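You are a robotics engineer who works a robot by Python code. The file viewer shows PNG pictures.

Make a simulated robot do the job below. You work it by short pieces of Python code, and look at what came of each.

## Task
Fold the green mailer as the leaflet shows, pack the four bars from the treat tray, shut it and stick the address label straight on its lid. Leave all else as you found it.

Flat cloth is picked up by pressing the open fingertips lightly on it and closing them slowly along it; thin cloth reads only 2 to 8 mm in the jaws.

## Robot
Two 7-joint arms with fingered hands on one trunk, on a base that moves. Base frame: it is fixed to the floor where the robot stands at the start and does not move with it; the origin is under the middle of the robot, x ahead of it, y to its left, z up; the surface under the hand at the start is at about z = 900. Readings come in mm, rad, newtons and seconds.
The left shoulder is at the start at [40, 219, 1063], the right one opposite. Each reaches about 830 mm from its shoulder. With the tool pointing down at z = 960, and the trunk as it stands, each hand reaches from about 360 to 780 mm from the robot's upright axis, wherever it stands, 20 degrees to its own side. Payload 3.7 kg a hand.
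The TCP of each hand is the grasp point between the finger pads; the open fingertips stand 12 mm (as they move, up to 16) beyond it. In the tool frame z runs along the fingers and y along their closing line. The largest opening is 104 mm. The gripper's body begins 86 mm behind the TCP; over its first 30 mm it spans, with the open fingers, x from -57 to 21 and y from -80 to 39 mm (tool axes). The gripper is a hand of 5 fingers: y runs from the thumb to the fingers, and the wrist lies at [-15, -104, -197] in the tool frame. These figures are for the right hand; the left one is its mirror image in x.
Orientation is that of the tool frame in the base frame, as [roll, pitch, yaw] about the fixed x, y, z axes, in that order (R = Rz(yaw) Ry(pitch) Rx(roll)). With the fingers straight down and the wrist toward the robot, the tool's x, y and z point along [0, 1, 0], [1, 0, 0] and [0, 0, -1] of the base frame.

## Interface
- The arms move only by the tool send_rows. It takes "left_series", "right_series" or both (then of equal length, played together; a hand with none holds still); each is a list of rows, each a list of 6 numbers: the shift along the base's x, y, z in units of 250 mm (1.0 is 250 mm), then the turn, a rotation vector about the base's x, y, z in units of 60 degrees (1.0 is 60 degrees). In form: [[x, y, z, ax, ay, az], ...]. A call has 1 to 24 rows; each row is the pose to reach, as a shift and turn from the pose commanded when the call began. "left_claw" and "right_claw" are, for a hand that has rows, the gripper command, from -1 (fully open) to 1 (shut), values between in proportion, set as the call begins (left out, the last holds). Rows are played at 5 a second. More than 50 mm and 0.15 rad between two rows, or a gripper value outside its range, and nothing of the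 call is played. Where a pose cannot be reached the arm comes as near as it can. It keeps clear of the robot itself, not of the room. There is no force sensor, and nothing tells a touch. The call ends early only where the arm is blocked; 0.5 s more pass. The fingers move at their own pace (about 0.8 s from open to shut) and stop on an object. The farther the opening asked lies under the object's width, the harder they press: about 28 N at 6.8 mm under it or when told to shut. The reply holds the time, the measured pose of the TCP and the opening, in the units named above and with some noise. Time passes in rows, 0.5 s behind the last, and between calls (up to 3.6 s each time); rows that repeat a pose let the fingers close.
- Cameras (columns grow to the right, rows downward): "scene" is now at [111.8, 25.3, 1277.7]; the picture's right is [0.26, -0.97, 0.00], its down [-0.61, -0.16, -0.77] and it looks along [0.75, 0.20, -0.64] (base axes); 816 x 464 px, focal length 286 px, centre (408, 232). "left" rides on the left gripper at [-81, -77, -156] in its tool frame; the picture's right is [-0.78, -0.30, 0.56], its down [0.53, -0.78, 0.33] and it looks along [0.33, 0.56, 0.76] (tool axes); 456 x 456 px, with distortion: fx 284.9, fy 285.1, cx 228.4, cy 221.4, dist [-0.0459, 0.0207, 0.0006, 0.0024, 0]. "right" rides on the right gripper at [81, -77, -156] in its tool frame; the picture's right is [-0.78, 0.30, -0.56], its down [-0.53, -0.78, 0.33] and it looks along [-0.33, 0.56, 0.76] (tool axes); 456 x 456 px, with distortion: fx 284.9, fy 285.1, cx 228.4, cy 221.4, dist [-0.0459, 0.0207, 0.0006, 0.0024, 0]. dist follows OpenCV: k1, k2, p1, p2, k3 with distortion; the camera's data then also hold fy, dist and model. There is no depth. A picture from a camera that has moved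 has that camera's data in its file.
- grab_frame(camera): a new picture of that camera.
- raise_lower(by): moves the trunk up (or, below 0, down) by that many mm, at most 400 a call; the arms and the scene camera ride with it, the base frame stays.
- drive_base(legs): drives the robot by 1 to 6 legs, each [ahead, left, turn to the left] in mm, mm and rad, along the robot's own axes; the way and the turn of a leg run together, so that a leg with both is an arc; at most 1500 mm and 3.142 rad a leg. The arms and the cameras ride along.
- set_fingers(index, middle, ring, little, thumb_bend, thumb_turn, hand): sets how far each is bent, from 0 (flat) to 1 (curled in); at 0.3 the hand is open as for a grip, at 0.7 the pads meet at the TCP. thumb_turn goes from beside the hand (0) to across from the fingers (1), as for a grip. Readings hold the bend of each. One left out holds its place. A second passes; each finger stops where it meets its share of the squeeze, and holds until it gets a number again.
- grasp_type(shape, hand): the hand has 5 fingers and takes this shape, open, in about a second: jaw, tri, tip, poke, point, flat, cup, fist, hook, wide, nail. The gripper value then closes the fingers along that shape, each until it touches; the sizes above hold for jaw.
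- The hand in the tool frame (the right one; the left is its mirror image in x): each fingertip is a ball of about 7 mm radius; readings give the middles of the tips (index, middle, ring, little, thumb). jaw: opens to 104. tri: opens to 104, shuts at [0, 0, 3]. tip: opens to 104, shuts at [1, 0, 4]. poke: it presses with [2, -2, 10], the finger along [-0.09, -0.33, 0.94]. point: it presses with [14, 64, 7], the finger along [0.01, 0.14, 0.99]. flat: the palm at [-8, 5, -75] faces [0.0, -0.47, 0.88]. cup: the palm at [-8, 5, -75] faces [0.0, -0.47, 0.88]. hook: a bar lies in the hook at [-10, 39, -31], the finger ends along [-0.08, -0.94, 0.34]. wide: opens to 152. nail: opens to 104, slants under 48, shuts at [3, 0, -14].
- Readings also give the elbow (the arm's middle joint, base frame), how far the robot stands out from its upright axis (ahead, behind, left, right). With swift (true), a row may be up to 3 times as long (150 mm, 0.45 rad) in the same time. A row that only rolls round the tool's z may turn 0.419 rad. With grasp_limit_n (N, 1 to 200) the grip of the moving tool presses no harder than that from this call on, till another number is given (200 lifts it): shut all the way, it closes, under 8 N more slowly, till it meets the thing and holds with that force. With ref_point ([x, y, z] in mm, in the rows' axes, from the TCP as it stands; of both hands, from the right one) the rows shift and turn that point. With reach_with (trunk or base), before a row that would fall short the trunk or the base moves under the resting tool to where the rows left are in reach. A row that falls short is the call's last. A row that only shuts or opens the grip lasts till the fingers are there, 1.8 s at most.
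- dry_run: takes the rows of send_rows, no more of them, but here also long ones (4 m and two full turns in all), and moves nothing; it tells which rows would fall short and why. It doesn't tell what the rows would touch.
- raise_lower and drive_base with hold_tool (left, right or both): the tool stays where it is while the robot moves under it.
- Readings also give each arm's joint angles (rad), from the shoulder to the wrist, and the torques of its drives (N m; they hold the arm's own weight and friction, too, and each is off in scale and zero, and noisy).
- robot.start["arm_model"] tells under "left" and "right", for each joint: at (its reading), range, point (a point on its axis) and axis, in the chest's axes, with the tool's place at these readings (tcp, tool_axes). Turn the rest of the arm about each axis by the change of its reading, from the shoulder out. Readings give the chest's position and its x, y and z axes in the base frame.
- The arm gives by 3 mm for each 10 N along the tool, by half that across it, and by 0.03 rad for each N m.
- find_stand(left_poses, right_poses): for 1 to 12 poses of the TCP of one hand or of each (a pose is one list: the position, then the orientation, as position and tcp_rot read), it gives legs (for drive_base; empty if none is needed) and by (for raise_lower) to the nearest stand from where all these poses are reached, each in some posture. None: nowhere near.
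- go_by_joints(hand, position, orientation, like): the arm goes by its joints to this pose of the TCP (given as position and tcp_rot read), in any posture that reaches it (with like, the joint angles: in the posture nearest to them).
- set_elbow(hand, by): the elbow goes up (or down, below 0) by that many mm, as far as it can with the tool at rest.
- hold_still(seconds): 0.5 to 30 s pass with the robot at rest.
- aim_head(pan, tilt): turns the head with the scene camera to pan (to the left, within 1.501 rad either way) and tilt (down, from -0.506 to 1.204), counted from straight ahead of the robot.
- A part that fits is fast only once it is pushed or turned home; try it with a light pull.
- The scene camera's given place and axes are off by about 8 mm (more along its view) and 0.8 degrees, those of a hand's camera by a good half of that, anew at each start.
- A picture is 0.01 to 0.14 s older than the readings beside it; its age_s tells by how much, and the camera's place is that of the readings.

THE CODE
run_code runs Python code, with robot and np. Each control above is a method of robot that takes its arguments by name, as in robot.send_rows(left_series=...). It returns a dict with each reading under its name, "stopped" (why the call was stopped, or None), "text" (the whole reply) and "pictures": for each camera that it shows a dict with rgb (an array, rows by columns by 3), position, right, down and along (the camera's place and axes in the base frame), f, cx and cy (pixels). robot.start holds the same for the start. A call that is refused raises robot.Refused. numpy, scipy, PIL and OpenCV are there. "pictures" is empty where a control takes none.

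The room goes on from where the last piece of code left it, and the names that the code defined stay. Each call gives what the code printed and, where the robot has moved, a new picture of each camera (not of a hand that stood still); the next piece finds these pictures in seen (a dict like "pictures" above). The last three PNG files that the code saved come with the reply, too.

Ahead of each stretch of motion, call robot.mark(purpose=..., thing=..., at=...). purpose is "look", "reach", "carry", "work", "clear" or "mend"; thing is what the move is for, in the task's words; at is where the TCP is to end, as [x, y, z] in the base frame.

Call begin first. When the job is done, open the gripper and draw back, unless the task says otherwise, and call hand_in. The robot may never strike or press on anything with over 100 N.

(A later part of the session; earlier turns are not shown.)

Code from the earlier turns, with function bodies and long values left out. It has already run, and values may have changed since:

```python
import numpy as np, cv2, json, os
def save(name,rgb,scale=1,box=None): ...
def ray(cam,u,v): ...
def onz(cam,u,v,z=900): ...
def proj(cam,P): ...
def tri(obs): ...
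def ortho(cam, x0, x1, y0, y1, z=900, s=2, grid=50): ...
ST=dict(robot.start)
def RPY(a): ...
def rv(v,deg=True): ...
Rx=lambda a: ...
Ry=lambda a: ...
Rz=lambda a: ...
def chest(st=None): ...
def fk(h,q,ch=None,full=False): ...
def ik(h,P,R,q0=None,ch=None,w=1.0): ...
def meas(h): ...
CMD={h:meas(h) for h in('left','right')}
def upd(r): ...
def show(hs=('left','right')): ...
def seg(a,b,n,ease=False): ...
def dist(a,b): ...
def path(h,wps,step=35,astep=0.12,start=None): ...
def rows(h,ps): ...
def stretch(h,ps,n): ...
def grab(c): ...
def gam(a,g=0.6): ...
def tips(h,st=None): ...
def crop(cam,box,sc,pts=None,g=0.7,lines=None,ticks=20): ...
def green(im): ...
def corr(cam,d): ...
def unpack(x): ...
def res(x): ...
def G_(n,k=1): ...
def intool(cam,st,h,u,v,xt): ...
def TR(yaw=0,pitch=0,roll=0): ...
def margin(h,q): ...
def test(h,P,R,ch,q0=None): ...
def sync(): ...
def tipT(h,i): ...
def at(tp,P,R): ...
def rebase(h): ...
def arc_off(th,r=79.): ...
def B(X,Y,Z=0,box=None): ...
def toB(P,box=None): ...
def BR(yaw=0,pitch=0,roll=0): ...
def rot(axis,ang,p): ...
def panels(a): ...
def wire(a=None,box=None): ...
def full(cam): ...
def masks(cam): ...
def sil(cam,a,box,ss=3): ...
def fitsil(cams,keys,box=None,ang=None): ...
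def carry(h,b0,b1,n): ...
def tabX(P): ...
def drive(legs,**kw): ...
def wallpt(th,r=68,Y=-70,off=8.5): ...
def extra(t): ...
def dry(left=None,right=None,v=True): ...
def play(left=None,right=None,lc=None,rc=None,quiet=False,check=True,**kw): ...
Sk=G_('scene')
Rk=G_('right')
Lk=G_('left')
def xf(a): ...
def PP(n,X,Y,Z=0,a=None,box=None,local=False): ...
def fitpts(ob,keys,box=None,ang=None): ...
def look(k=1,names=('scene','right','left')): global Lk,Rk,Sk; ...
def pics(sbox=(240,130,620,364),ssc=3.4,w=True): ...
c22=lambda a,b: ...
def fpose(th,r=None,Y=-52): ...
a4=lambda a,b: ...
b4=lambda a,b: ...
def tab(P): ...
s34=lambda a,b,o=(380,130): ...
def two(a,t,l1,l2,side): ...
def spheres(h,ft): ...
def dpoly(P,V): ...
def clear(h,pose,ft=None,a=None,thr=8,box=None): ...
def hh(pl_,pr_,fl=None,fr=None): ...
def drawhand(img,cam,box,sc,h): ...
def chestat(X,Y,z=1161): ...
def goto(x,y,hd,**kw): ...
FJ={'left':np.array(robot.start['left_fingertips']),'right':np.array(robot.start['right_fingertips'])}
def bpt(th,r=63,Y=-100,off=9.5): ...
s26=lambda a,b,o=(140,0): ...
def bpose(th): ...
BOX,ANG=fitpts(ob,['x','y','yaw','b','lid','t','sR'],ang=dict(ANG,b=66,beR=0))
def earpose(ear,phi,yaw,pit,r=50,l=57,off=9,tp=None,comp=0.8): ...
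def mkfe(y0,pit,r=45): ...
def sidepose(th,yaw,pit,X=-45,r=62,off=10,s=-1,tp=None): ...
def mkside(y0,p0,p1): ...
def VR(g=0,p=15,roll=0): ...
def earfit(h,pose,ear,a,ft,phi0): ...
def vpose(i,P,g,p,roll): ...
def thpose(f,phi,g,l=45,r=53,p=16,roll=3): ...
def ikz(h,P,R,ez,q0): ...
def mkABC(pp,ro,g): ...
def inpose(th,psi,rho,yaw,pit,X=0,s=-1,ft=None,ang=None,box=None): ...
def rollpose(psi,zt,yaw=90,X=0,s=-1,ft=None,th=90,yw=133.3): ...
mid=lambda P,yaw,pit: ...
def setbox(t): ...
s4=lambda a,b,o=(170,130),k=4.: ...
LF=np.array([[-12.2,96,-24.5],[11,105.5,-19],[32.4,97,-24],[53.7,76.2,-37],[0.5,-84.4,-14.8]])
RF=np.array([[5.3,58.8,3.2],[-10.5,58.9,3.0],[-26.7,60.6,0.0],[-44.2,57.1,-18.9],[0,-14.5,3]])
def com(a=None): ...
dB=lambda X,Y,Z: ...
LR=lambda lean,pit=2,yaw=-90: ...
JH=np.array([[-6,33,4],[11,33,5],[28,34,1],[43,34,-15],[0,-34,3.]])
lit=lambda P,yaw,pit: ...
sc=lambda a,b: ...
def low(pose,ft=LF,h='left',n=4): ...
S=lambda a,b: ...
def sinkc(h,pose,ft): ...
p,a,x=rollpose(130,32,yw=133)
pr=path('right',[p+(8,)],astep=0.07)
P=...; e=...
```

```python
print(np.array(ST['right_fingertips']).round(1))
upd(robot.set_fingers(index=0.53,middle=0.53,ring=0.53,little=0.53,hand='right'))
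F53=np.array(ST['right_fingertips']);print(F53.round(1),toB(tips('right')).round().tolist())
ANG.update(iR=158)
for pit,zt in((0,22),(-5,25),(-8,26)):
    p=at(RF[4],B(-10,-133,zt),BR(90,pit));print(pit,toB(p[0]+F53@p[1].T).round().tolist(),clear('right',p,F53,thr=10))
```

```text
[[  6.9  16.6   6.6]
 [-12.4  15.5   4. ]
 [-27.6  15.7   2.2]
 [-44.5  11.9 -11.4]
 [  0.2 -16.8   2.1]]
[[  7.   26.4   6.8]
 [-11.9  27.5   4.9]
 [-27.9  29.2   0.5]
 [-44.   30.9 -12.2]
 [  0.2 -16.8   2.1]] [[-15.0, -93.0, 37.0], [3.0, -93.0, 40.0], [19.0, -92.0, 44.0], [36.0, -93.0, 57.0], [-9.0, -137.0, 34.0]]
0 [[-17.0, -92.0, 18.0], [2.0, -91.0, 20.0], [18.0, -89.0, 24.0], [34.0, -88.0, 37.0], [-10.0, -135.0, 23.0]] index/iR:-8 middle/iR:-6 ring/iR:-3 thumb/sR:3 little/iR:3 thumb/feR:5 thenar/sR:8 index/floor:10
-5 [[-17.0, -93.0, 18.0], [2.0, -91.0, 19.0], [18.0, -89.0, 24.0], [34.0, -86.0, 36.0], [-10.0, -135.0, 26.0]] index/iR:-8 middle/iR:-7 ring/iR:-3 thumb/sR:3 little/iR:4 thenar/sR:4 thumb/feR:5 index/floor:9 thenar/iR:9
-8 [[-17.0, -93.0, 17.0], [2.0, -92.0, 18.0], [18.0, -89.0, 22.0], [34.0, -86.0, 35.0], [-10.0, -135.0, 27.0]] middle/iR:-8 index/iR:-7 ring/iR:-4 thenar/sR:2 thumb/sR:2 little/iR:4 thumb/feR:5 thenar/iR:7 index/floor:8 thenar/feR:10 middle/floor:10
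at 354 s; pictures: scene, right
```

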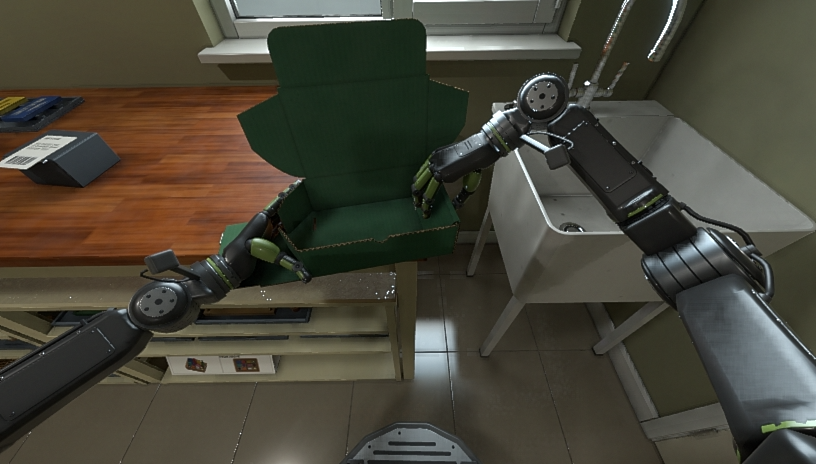

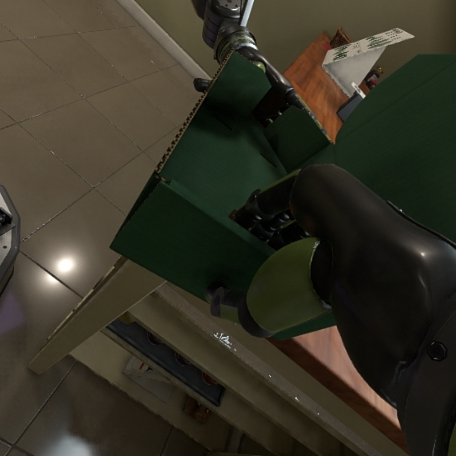

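```python
upd(robot.set_fingers(index=0.49,middle=0.49,ring=0.49,little=0.49,hand='right'))
p=at(RF[4],B(-9,-131.5,18),BR(90,0))
play(right=path('right',[p+(6,)],astep=0.06),quiet=True)
print(toB(tips('right')).round().tolist(),ST['right_joint torques'])
upd(robot.set_fingers(index=0.78,middle=0.78,ring=0.78,little=0.78,hand='right'))
show();print(toB(tips('right')).round().tolist(),ST['right_joint torques'],ST['right_bend'])
look(2)
save('a.png',crop(Sk,(380,140,500,270),8));save('b.png',crop(Rk,full(Rk),2.2));save('c.png',crop(Lk,(280,190,456,366),5.6))
```

```text
[[-14.0, -91.0, 14.0], [2.0, -84.0, 18.0], [18.0, -83.0, 22.0], [34.0, -81.0, 34.0], [-9.0, -135.0, 20.0]] [16.58, -0.14, 3.3, 1.55, 0.19, 0.26, 0.1]
left p [ 368.1 -285.9  932.9] err [-1.6 -1.   6.5] rerr [ 2.3 -1.5 -0.4] w 165.9 q [-0.06, 1.15, -0.31, 2.17, 2.11, -0.03, 0.17] elb [-51.3, 6.1, 968.0]
right p [ 439.4 -493.3  921.4] err [-0.5  2.8 -1.6] rerr [-0.3  0.6  0.7] w 19.4 q [1.24, 0.42, -0.98, 1.42, 1.7, -1.55, -0.86] elb [311.0, -800.3, 1017.0]
t 357.8 stopped None chest [-47.4, -498.9, 1103.9]
[[-16.0, -100.0, 15.0], [2.0, -105.0, 23.0], [17.0, -109.0, 25.0], [32.0, -110.0, 34.0], [-9.0, -134.0, 17.0]] [18.83, 3.15, 4.21, 0.29, -0.36, -0.58, 0.18] [0.65, 0.71, 0.72, 0.72, 0.59, 1.0]
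at 358 s; pictures: scene, right, a.png, b.png, c.png
```

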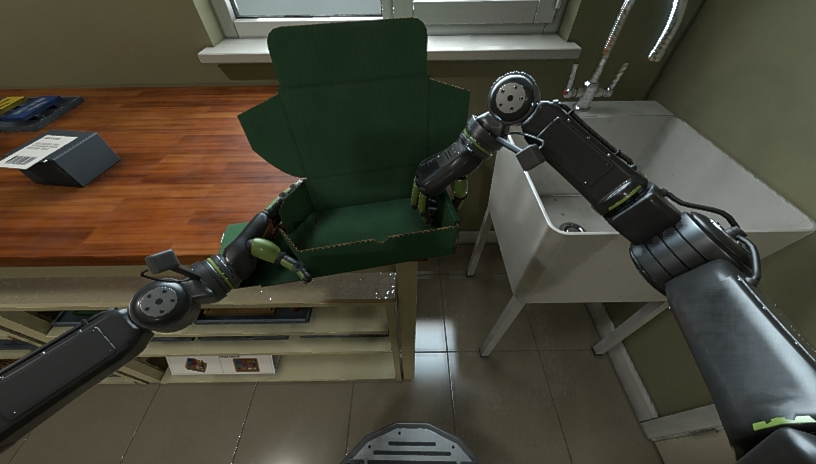

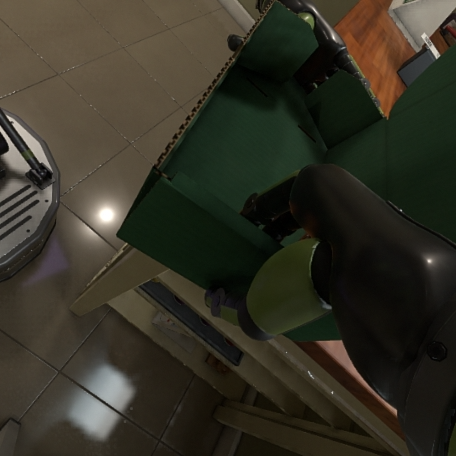

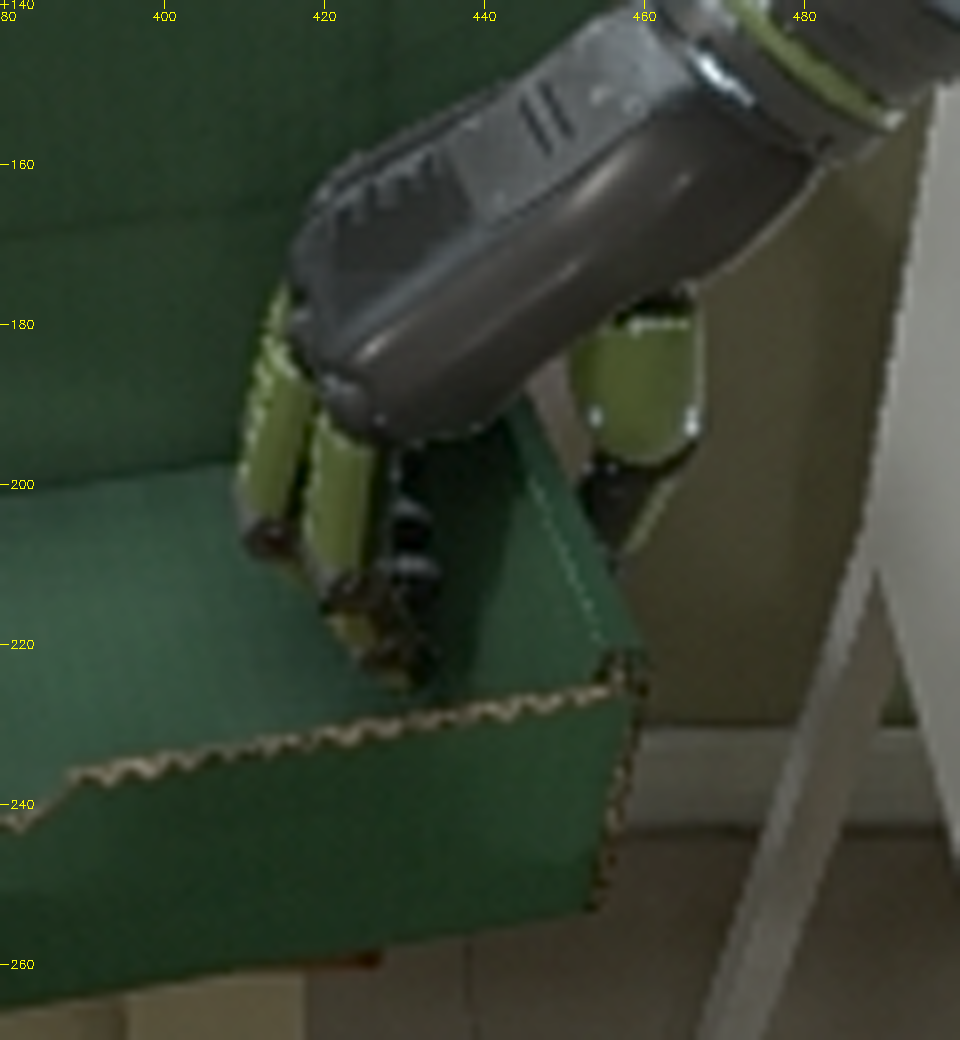

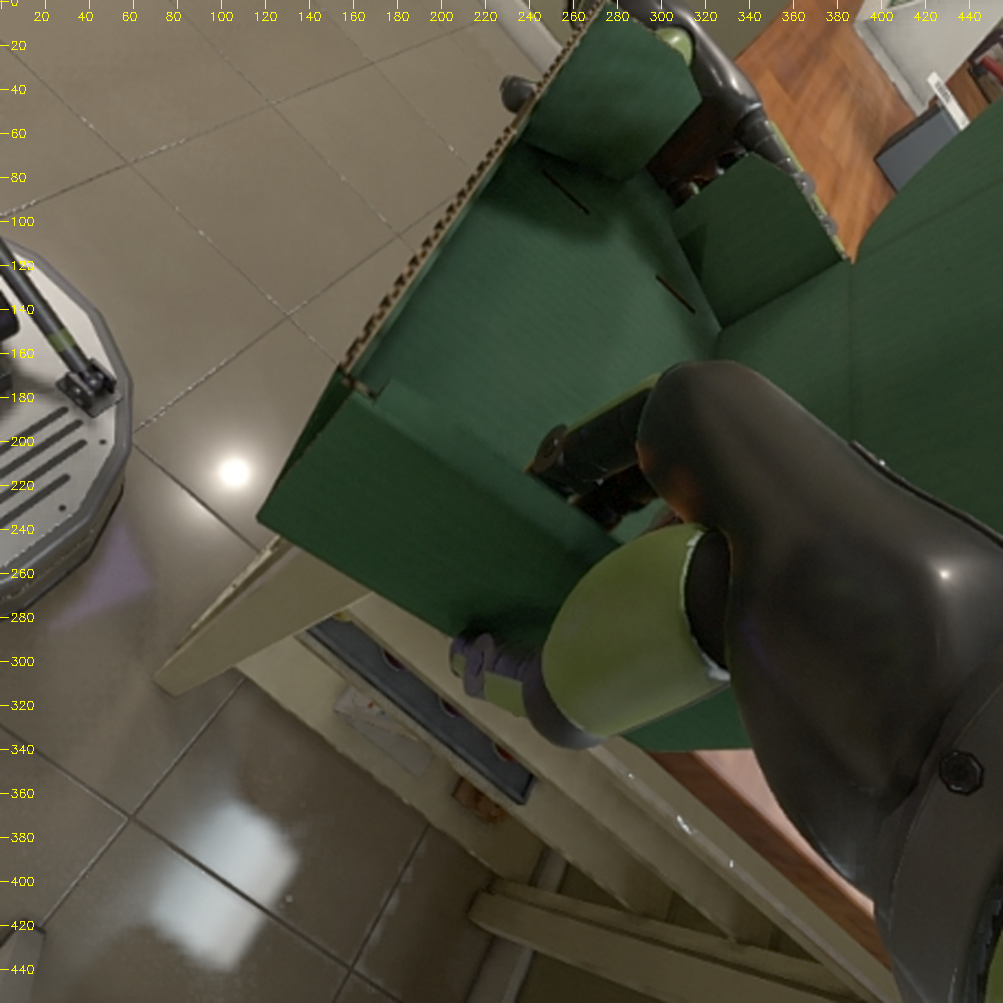

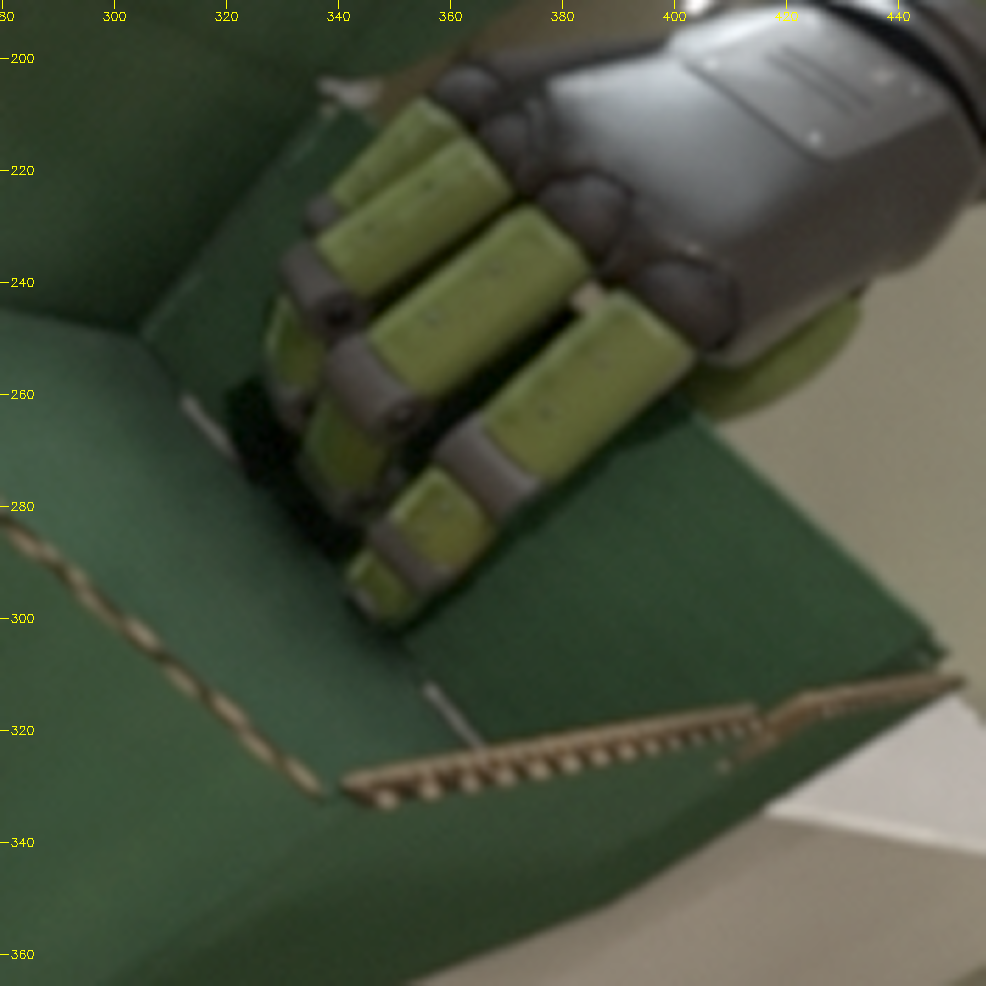

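```python
for nm,c,uv in[('tab1a',Lk,(312,261)),('tab1b',Lk,(321,271)),('tab2a',Lk,(356,312)),('tab2b',Lk,(365,323)),('corner',Lk,(304.5,250))]:
    print(nm,[toB(onz(c,*uv,902+z)).round(1).tolist() for z in(0,3,5)])
L0=Lk
upd(robot.set_fingers(index=0.5,middle=0.5,ring=0.5,little=0.5,hand='right'))
show();print(toB(tips('right')).round().tolist(),ST['right_joint torques'],ST['right_bend'])
look(3);ANG.update(iR=180)
save('a.png',crop(Sk,(380,140,500,270),8));save('b.png',crop(Rk,full(Rk),2.2));save('c.png',crop(Lk,(280,190,456,366),5.6))
```

```text
tab1a [[59.6, -131.1, 0.0], [55.6, -122.6, 3.0], [53.0, -116.9, 5.0]]
tab1b [[41.0, -133.0, 0.0], [37.4, -124.4, 3.0], [35.1, -118.7, 5.0]]
tab2a [[-26.4, -134.5, 0.0], [-28.3, -125.9, 3.0], [-29.6, -120.1, 5.0]]
tab2b [[-42.1, -133.8, 0.0], [-43.7, -125.2, 3.0], [-44.7, -119.4, 5.0]]
corner [[82.6, -137.0, 0.0], [78.1, -128.4, 3.0], [75.1, -122.6, 5.0]]
left p [ 368.3 -286.7  932.2] err [-1.4 -1.8  5.8] rerr [ 2.4 -1.5 -0.2] w 165.9 q [-0.06, 1.15, -0.31, 2.17, 2.11, -0.03, 0.17] elb [-50.3, 8.8, 966.8]
right p [ 441.1 -497.5  922. ] err [ 1.2 -1.4 -1. ] rerr [ 0.1 -0.1  0. ] w 38.1 q [1.24, 0.44, -0.97, 1.43, 1.69, -1.54, -0.85] elb [308.6, -803.2, 1017.1]
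t 360.2 stopped None chest [-47.1, -501.6, 1103.7]
[[-14.0, -86.0, 16.0], [3.0, -86.0, 16.0], [20.0, -86.0, 21.0], [34.0, -84.0, 32.0], [-7.0, -139.0, 19.0]] [15.9, 0.01, 3.19, 2.43, 0.45, 0.39, 0.14] [0.5, 0.5, 0.5, 0.5, 0.59, 1.0]
at 360 s; pictures: scene, right, a.png, b.png, c.png
```

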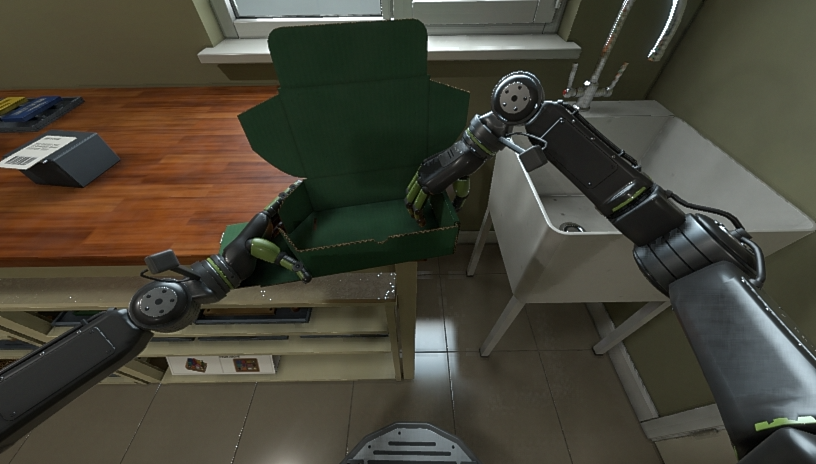

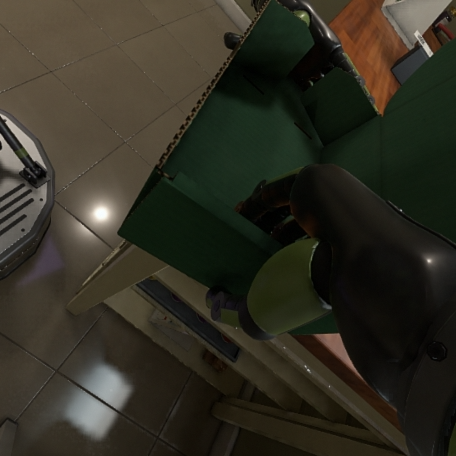

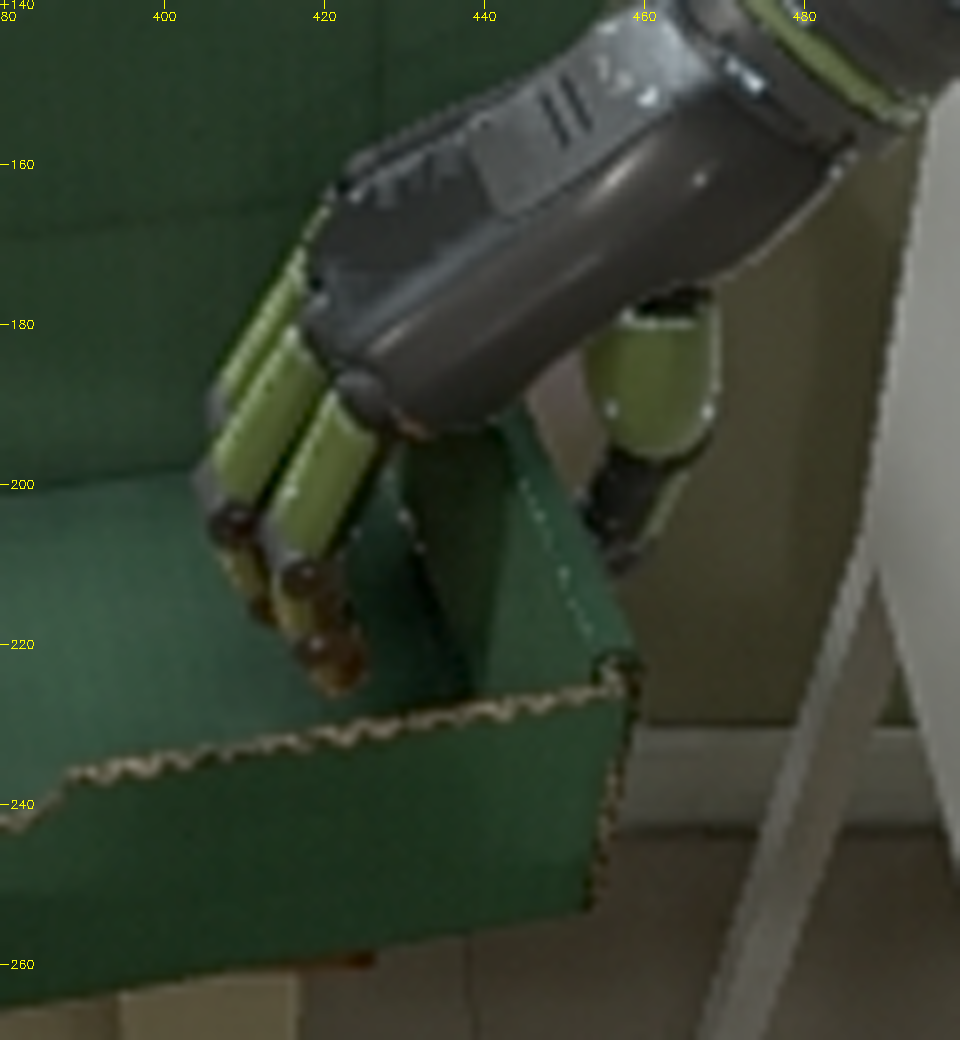

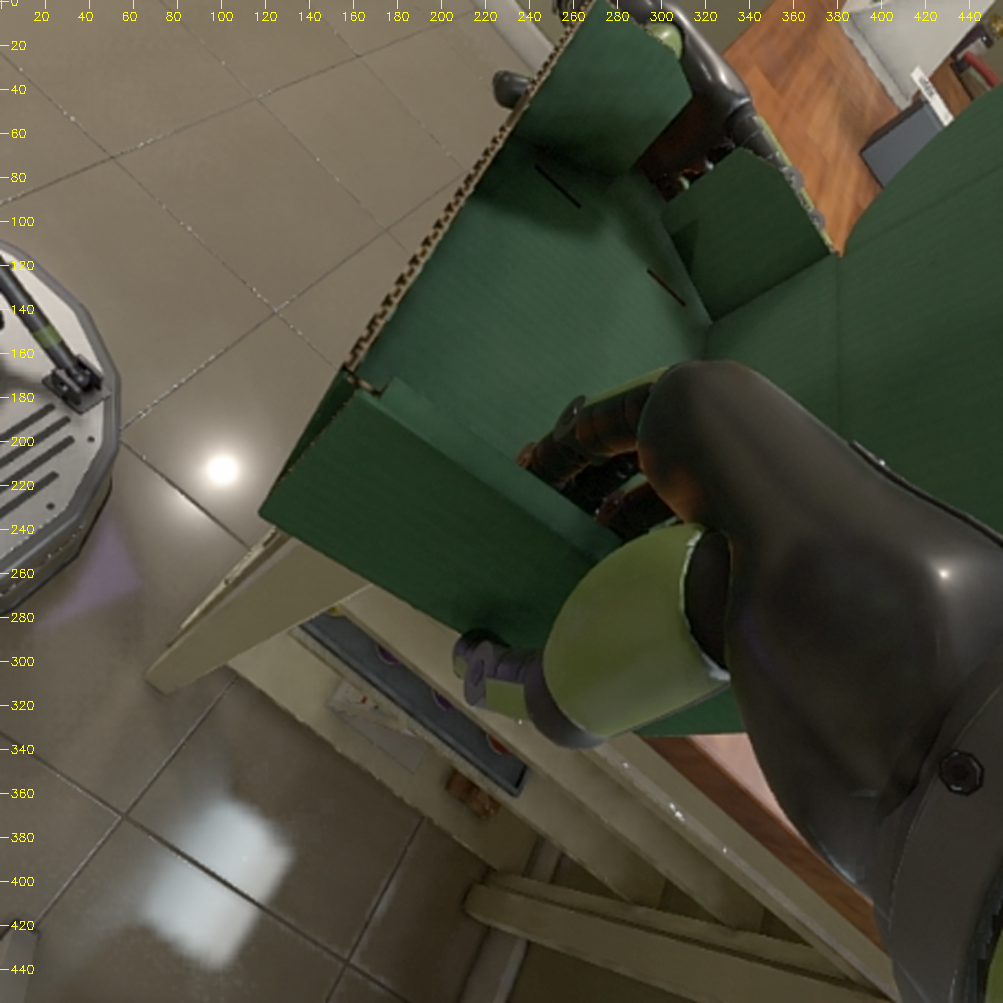

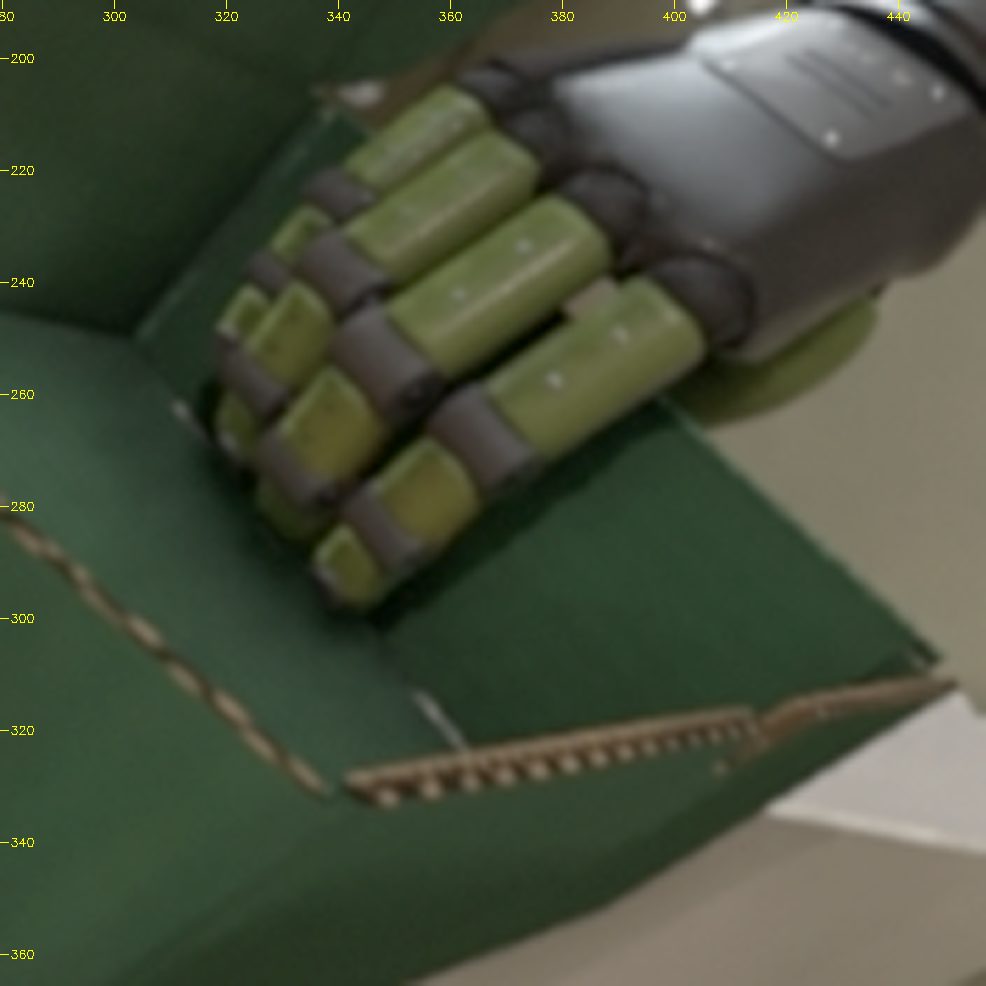

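```python
robot.mark(purpose='work',thing='hold the green mailer by its right wall',at=CMD['right'][0].tolist())
upd(robot.set_fingers(index=0.75,middle=0.75,ring=0.75,little=0.75,thumb_bend=0.66,thumb_turn=1.0,hand='right'))
show();print(toB(tips('right')).round().tolist(),ST['right_joint torques'],ST['right_bend'])
print(JH,FJ['left'])
JO=np.array([[-6,59,3],[11,59,4],[28,60,0],[43,57,-19],[0,-60,2.]]);JS=np.array([[-6,7,4],[11,7,4],[27,8,0],[42,10,-12],[0,-8,3.]])
def jawtips(w,h='left'):
    t=1-w/104;f=JO+(JS-JO)*t;f[:,2]+=4*t*(1-t)*np.array([4,4,4,3,4]);
    return f*(1 if h=='left' else np.array([-1,1,1]))
A=dict(ANG,feL=45,beL=30)
for w,Y in((104,165),(104,140),(85,120),(70,100),(70,85),(70,76),(70,70)):
    ps=(B(0,Y,50),VR(0,20,0));ft=jawtips(w)
    def ef(ear):
        N,C,r_=spheres('left',ft);P=toB(ps[0]+C@ps[1].T);a=dict(A);best=None
        for phi in np.arange(175,20,-1.):
            a[ear]=phi;d=dpoly(P,panels(a)[ear])-r_-1;i=d.argmin()
            if d[i]<0:break
            best=phi
        return best,N[i]
    print(w,Y,ef('feL'),ef('beL'),clear('left',ps,ft,dict(A,feL=175,beL=175),thr=10))
```

```text
left p [ 368.  -286.6  932.2] err [-1.7 -1.7  5.8] rerr [ 2.5 -1.4 -0.4] w 165.7 q [-0.06, 1.15, -0.31, 2.17, 2.1, -0.03, 0.17] elb [-50.3, 8.8, 966.8]
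right p [ 438.6 -494.3  922.2] err [-1.3  1.8 -0.8] rerr [-0.2  0.3  0.8] w 5.3 q [1.24, 0.42, -0.98, 1.43, 1.7, -1.55, -0.86] elb [311.0, -801.6, 1019.6]
t 361.5 stopped None chest [-45.3, -500.0, 1103.1]
[[-15.0, -114.0, 21.0], [1.0, -114.0, 23.0], [16.0, -115.0, 27.0], [30.0, -115.0, 38.0], [-9.0, -133.0, 17.0]] [18.64, 2.31, 3.96, 0.29, -0.2, -0.07, 0.26] [0.73, 0.74, 0.74, 0.74, 0.63, 1.0]
[[ -6.  33.   4.]
 [ 11.  33.   5.]
 [ 28.  34.   1.]
 [ 43.  34. -15.]
 [  0. -34.   3.]] [[ -6.4  58.7   3. ]
 [ 11.4  59.1   4. ]
 [ 28.4  60.2   0.5]
 [ 43.8  57.  -18.8]
 [  0.  -58.6   2. ]]
104 165 (np.float64(40.0), 'thumb') (np.float64(41.0), 'index') little/sL:8
104 140 (np.float64(71.0), 'thumb') (np.float64(76.0), 'index') little/sL:8
85 120 (np.float64(114.0), 'thumb') (np.float64(118.0), 'index') little/sL:7 little/TABLE:10
70 100 (np.float64(134.0), 'thumb') (np.float64(136.0), 'index') little/sL:6 little/floor:7 little/TABLE:9
70 85 (np.float64(145.0), 'thumb') (np.float64(146.0), 'index') little/floor:6 little/sL:9 little/TABLE:9
70 76 (np.float64(149.0), 'thumb') (np.float64(150.0), 'index') little/floor:6 little/TABLE:9
70 70 (np.float64(152.0), 'thumb') (np.float64(153.0), 'index') little/floor:6 little/TABLE:9
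at 361 s; pictures: scene, right
```

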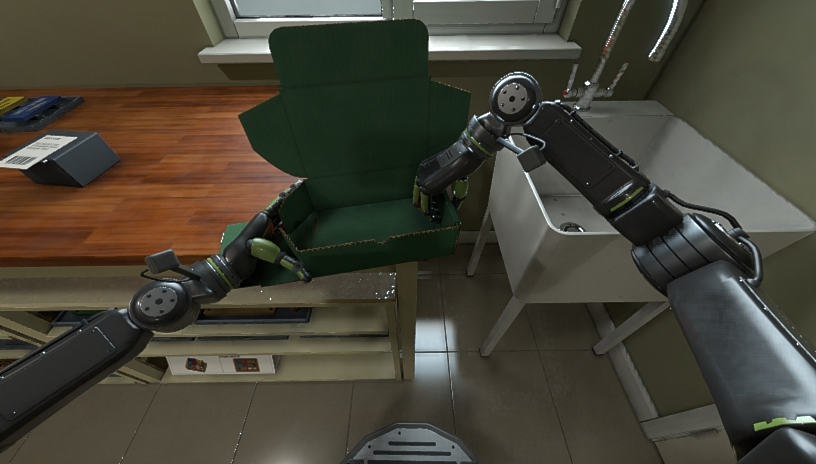

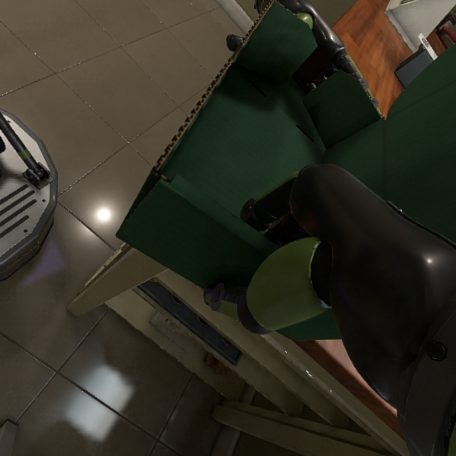

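```python
L1=Lk;look(4)
bx=(290,235,380,335)
a=np.hstack([crop(c,bx,6,ticks=10) for c in(L1,Lk)])
save('c.png',a);save('a.png',crop(Sk,(380,140,500,270),8))
```

```text
at 361 s; pictures: c.png, a.png
```

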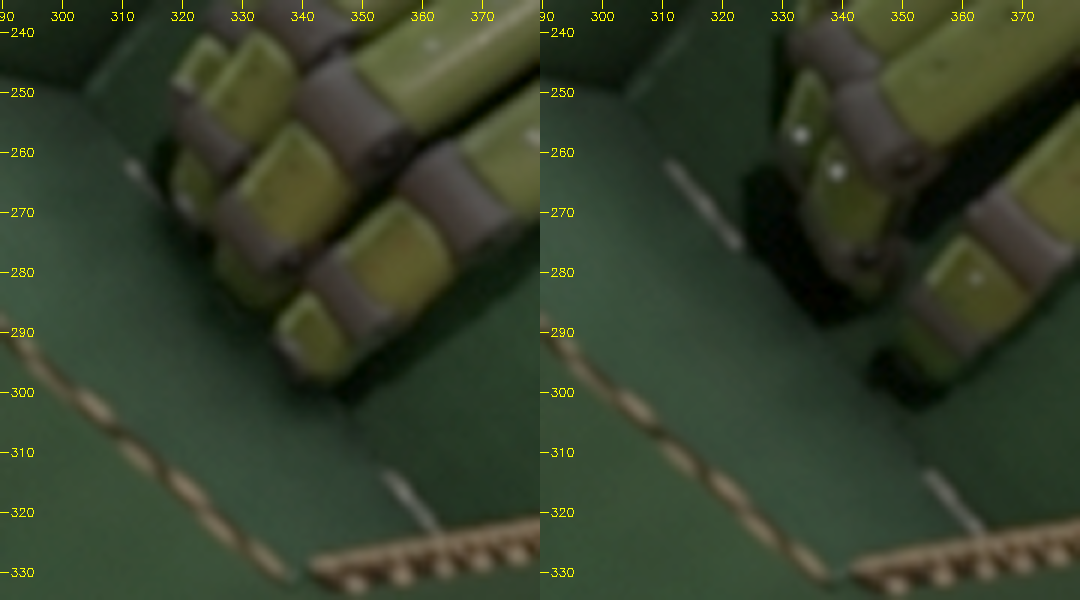

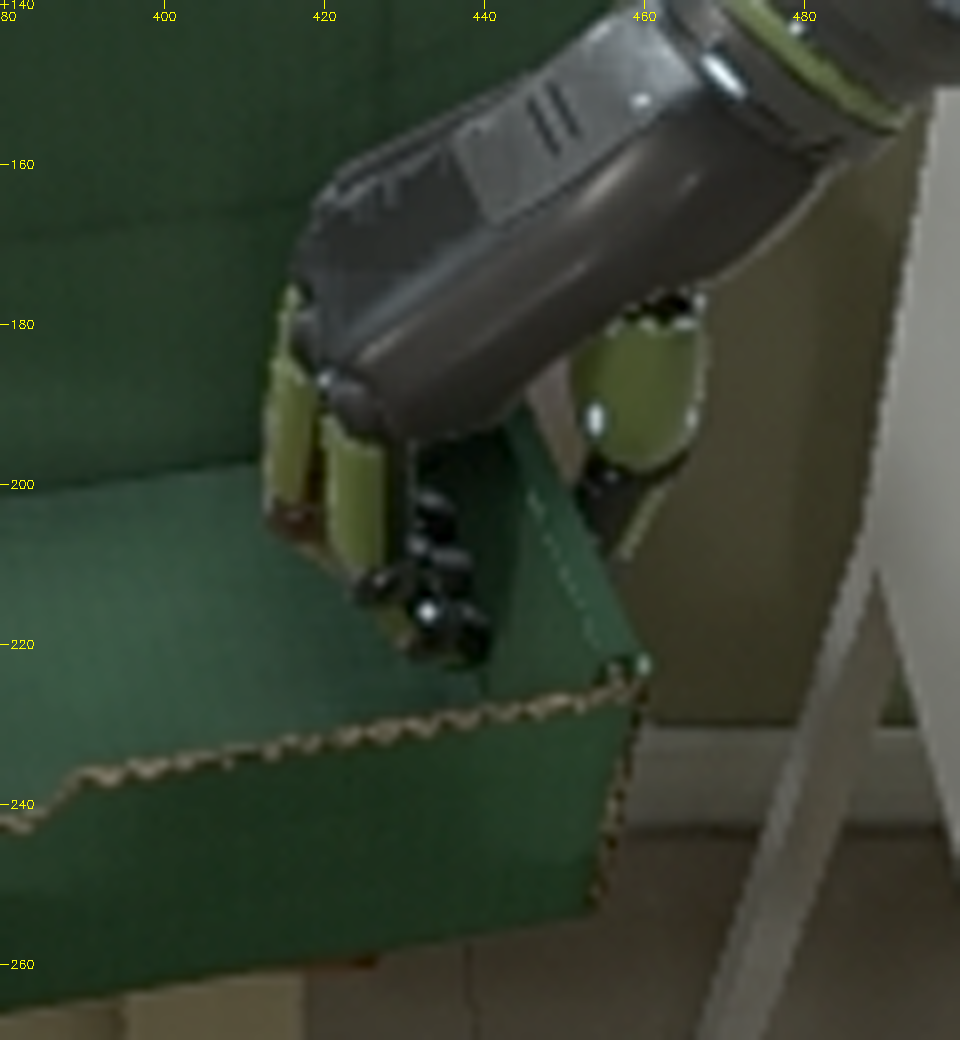

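```python
ANG.update(sR=90,iR=180,feR=90,beR=90)
p1=vpose(1,(99.5,131,54),2.5,12.5,9);p2=(B(0,160,52),VR(0,20,0))
pl=path('left',[p1+(10,),p2+(22,)],astep=0.09)
for ps in pl: print(toB(ps[0]+LF@ps[1].T).round()[[0,1,4]].tolist(),clear('left',ps,LF,dict(ANG,feL=55,beL=45),thr=4))
pl2=path('left',[(B(0,138,51),None,12)],start=p2)
pl3=path('left',[(B(0,82,51),None,12)],start=pl2[-1])
assert dry(left=pl+pl2+pl3)
robot.mark(purpose='reach',thing='left ears of the green mailer',at=p2[0].tolist())
play(left=pl,quiet=True)
upd(robot.grasp_type(shape='jaw',hand='left'));show()
print(toB(tips('left')).round().tolist(),toB(tips('right')).round().tolist())
ANG.update(feL=45,beL=42)
look();pics()
```

```text
[[83.0, 129.0, 64.0], [96.0, 128.0, 42.0], [-93.0, 121.0, 20.0]] indexP/beL:-10 little/sL:-8 littleP/sL:-7 palm/sL:-6 little/TABLE:-6 palm/beL:-4 littleP/TABLE:-4 middleP/beL:-3 palm/iL:-3 palm/TABLE:-3 index/beL:-2 wrist/iL:-2 ringP/beL:-2 littleP/beL:-1 thumb/feL:-0 thumb/f:-0 index/b:-0 little/beL:3 ring/beL:4
[[85.0, 130.0, 70.0], [98.0, 130.0, 48.0], [-91.0, 122.0, 27.0]] indexP/beL:-8 palm/beL:-4 little/sL:-3 middleP/beL:-2 thumb/feL:-1 thumb/f:-1 index/beL:-0 littleP/sL:0 ringP/beL:0 littleP/beL:0 little/TABLE:0 palm/sL:1 index/b:1 littleP/TABLE:3 palm/iL:4 palm/TABLE:4
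[[86.0, 131.0, 76.0], [100.0, 131.0, 54.0], [-90.0, 123.0, 34.0]] indexP/beL:-2 thumb/feL:-1 palm/beL:-1 thumb/f:-1 middleP/beL:0 index/beL:1 index/lfL:2 ringP/beL:2 littleP/beL:2 index/b:3 little/sL:4
[[90.0, 147.0, 75.0], [102.0, 148.0, 52.0], [-88.0, 140.0, 42.0]] 
[[93.0, 163.0, 73.0], [104.0, 165.0, 50.0], [-86.0, 157.0, 49.0]] 
[[96.0, 179.0, 72.0], [105.0, 182.0, 48.0], [-84.0, 174.0, 57.0]] 
every row is in reach
left p [ 366.  -230.1  953. ] err [ 3.1 -0.2 -1. ] rerr [-0.  -0.2  0. ] w 98.2 q [-0.33, 1.5, 0.01, 2.16, 2.32, -0.09, 0.35] elb [-52.0, 36.6, 1076.6]
right p [ 442.4 -497.9  922.6] err [ 2.5 -1.8 -0.4] rerr [-0.2  0.1 -0.1] w 6.7 q [1.24, 0.44, -0.97, 1.44, 1.69, -1.54, -0.85] elb [310.5, -801.5, 1018.9]
t 364.2 stopped None chest [-46.1, -498.8, 1103.4]
[[65.0, 156.0, 57.0], [65.0, 159.0, 40.0], [70.0, 170.0, 26.0], [60.0, 191.0, 17.0], [-57.0, 158.0, 50.0]] [[-13.0, -120.0, 23.0], [3.0, -120.0, 24.0], [20.0, -121.0, 28.0], [31.0, -119.0, 38.0], [-7.0, -140.0, 17.0]]
at 364 s; pictures: scene, right, left, a.png, b.png, c.png
```

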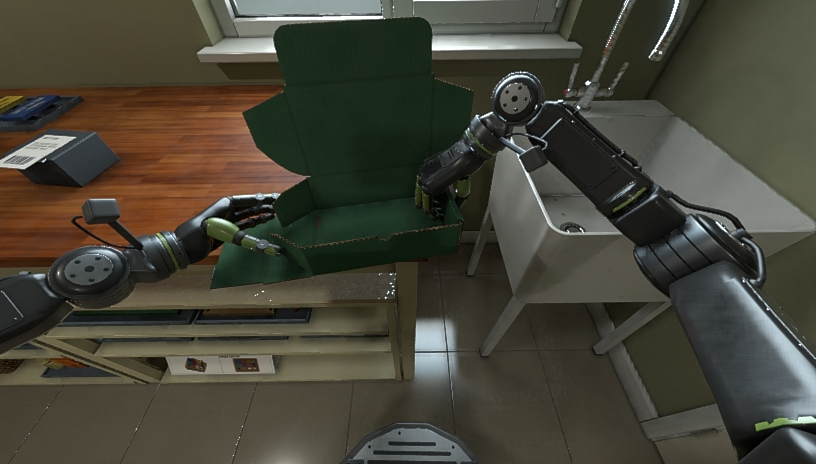

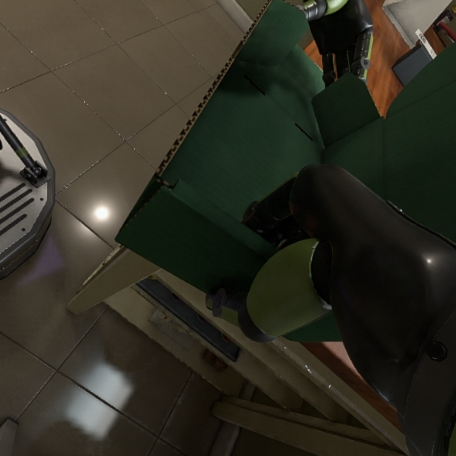

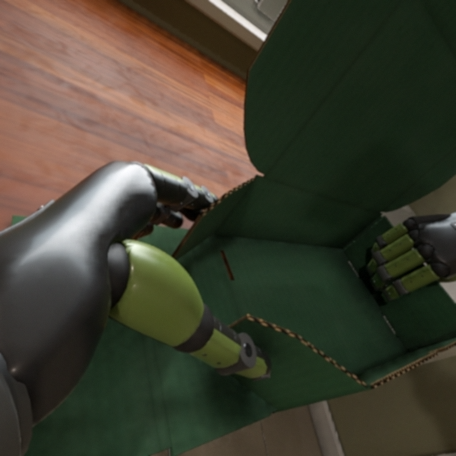

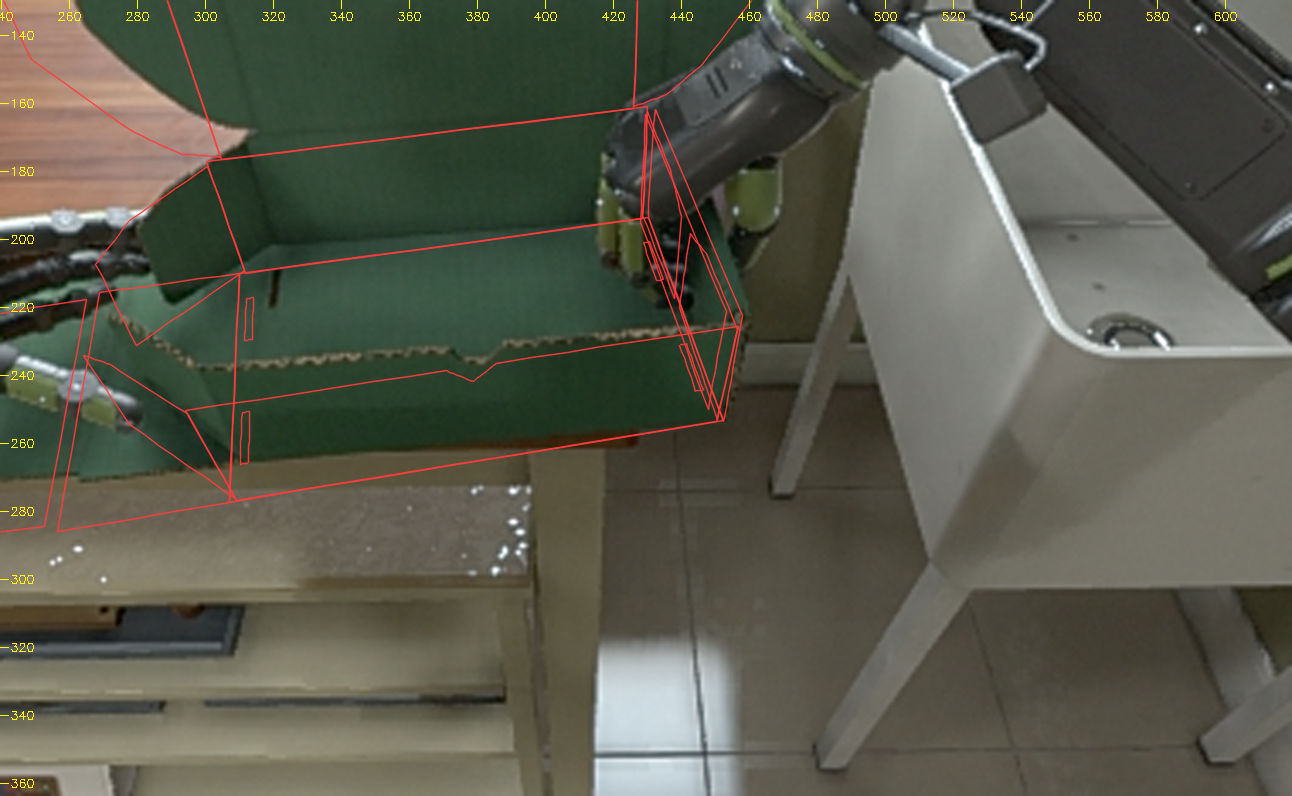

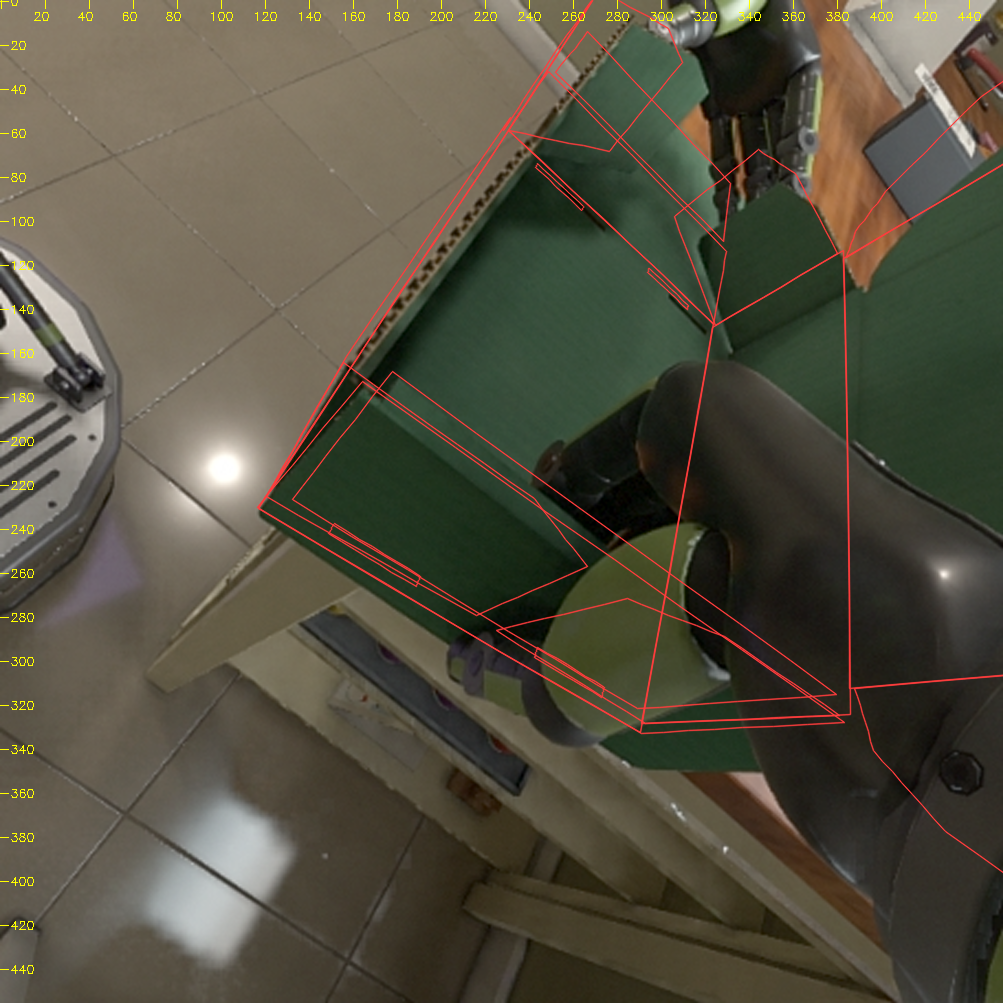

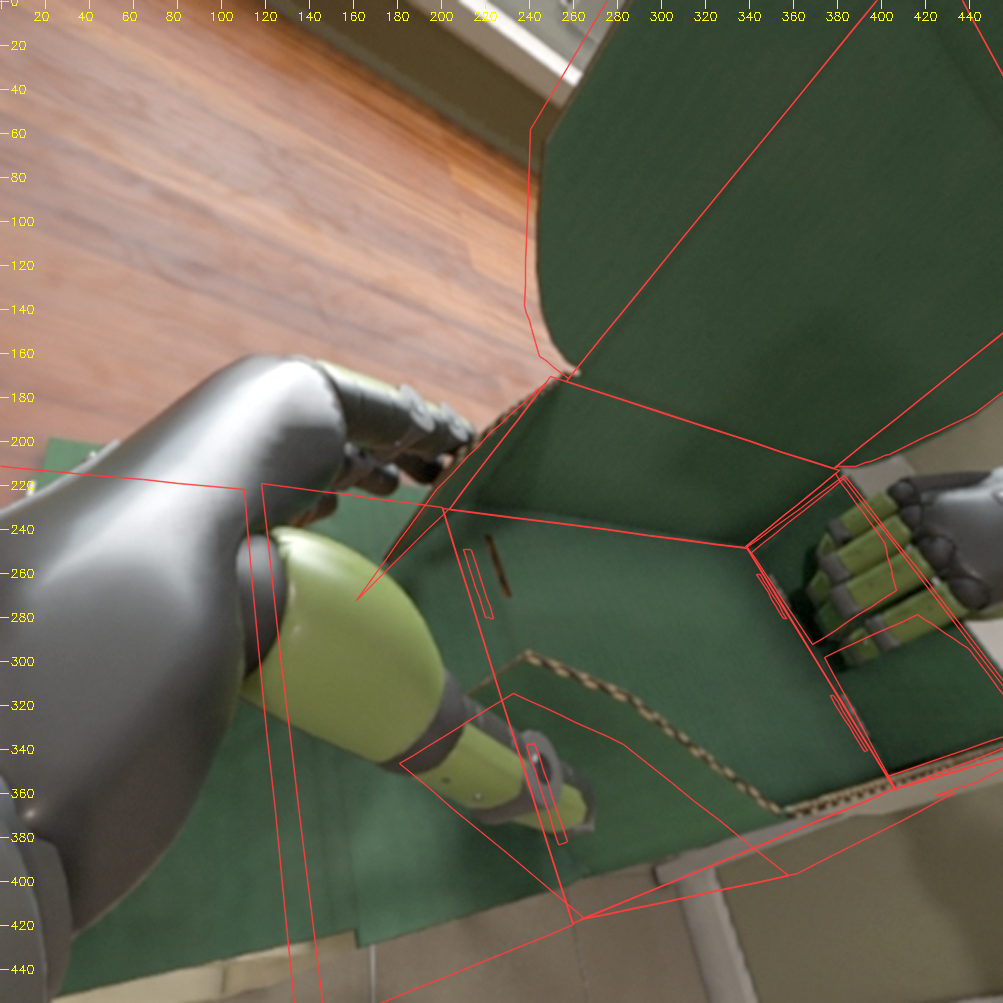

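```python
o=(240,130);S=lambda a,b:s34(a,b,o)
ob=[(Sk,'b',159.5,120.5,S(247,130)),(Sk,'floor',80,124,S(270,245)),(Sk,'f',-159,120.5,S(197,367)),(Sk,'f',-159,-120.5,S(742,330)),(Sk,'floor',-80,-124,S(728,432)),(Sk,'sL',-80.5,203.5,S(80,480)),(Sk,'feL',-141,196,S(110,317)),(Sk,'beL',141,196,S(138,222)),
(Lk,'b',159.5,120.5,c22(570,374)),(Lk,'f',-159,120.5,c22(787,810)),(Lk,'floor',-80,124,c22(583,877)),(Lk,'sL',-80.5,203.5,c22(358,947)),(Lk,'iL',73.5,286.5,c22(48,438)),(Lk,'feL',-141,196,c22(527,655)),(Lk,'floor',58.5,117.5,c22(488,535)),(Lk,'floor',25.5,117.5,c22(509,597)),
(Rk,'floor',80,124,c22(732,355)),(Rk,'b',159.5,120.5,c22(860,280)),(Rk,'f',-159,120.5,c22(630,28)),(Rk,'floor',-80,-124,c22(260,513))]
b_,a_=fitpts(ob,['x','y','yaw','f','b','feL','beL']);print(b_,{k:round(float(v),1) for k,v in a_.items()})
BOX.update(b_);ANG.update(a_);print(tab(BOX['c']),[tab(B(x,y)).round().tolist() for x,y in((-73,286),(0,286),(-80,124),(-80,-124))])
print(toB(tips('left')).round().tolist(),toB(tips('right')).round().tolist());pics()
```

```text
res [[-2.5, 4.0], [-0.8, 3.9], [3.6, 4.9], [4.1, -3.3], [3.7, -4.0], [0.5, 7.0], [-0.4, 5.4], [-0.6, 6.6], [0.0, -3.9], [0.8, -0.5], [-0.5, 0.9], [-2.0, -1.2], [-0.1, -3.2], [-2.0, -2.4], [0.5, -0.4], [-0.0, 0.3], [-5.1, -2.0], [-1.1, 2.1], [-4.7, -6.6], [-9.1, 8.8]]
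{'c': array([ 420.6, -392.8,  902. ]), 'yaw': np.float64(15.555706482425654)} {'f': 88.0, 'feL': 42.5, 'feR': 90.0, 'b': 85.6, 'lid': 1.0, 't': -2.0, 'beR': 90.0, 'sR': 90.0, 'beL': 47.8, 'iR': 180.0, 'lfR': 0.0, 'lfL': 0.0}
[58. 79.] [[-56.0, 351.0], [16.0, 362.0], [-39.0, 190.0], [-3.0, -55.0]]
[[53.0, 171.0, 57.0], [53.0, 174.0, 40.0], [58.0, 186.0, 26.0], [47.0, 206.0, 17.0], [-69.0, 168.0, 50.0]] [[-13.0, -108.0, 23.0], [3.0, -108.0, 24.0], [20.0, -107.0, 28.0], [31.0, -105.0, 38.0], [-6.0, -127.0, 17.0]]
at 364 s; pictures: a.png, b.png, c.png
```

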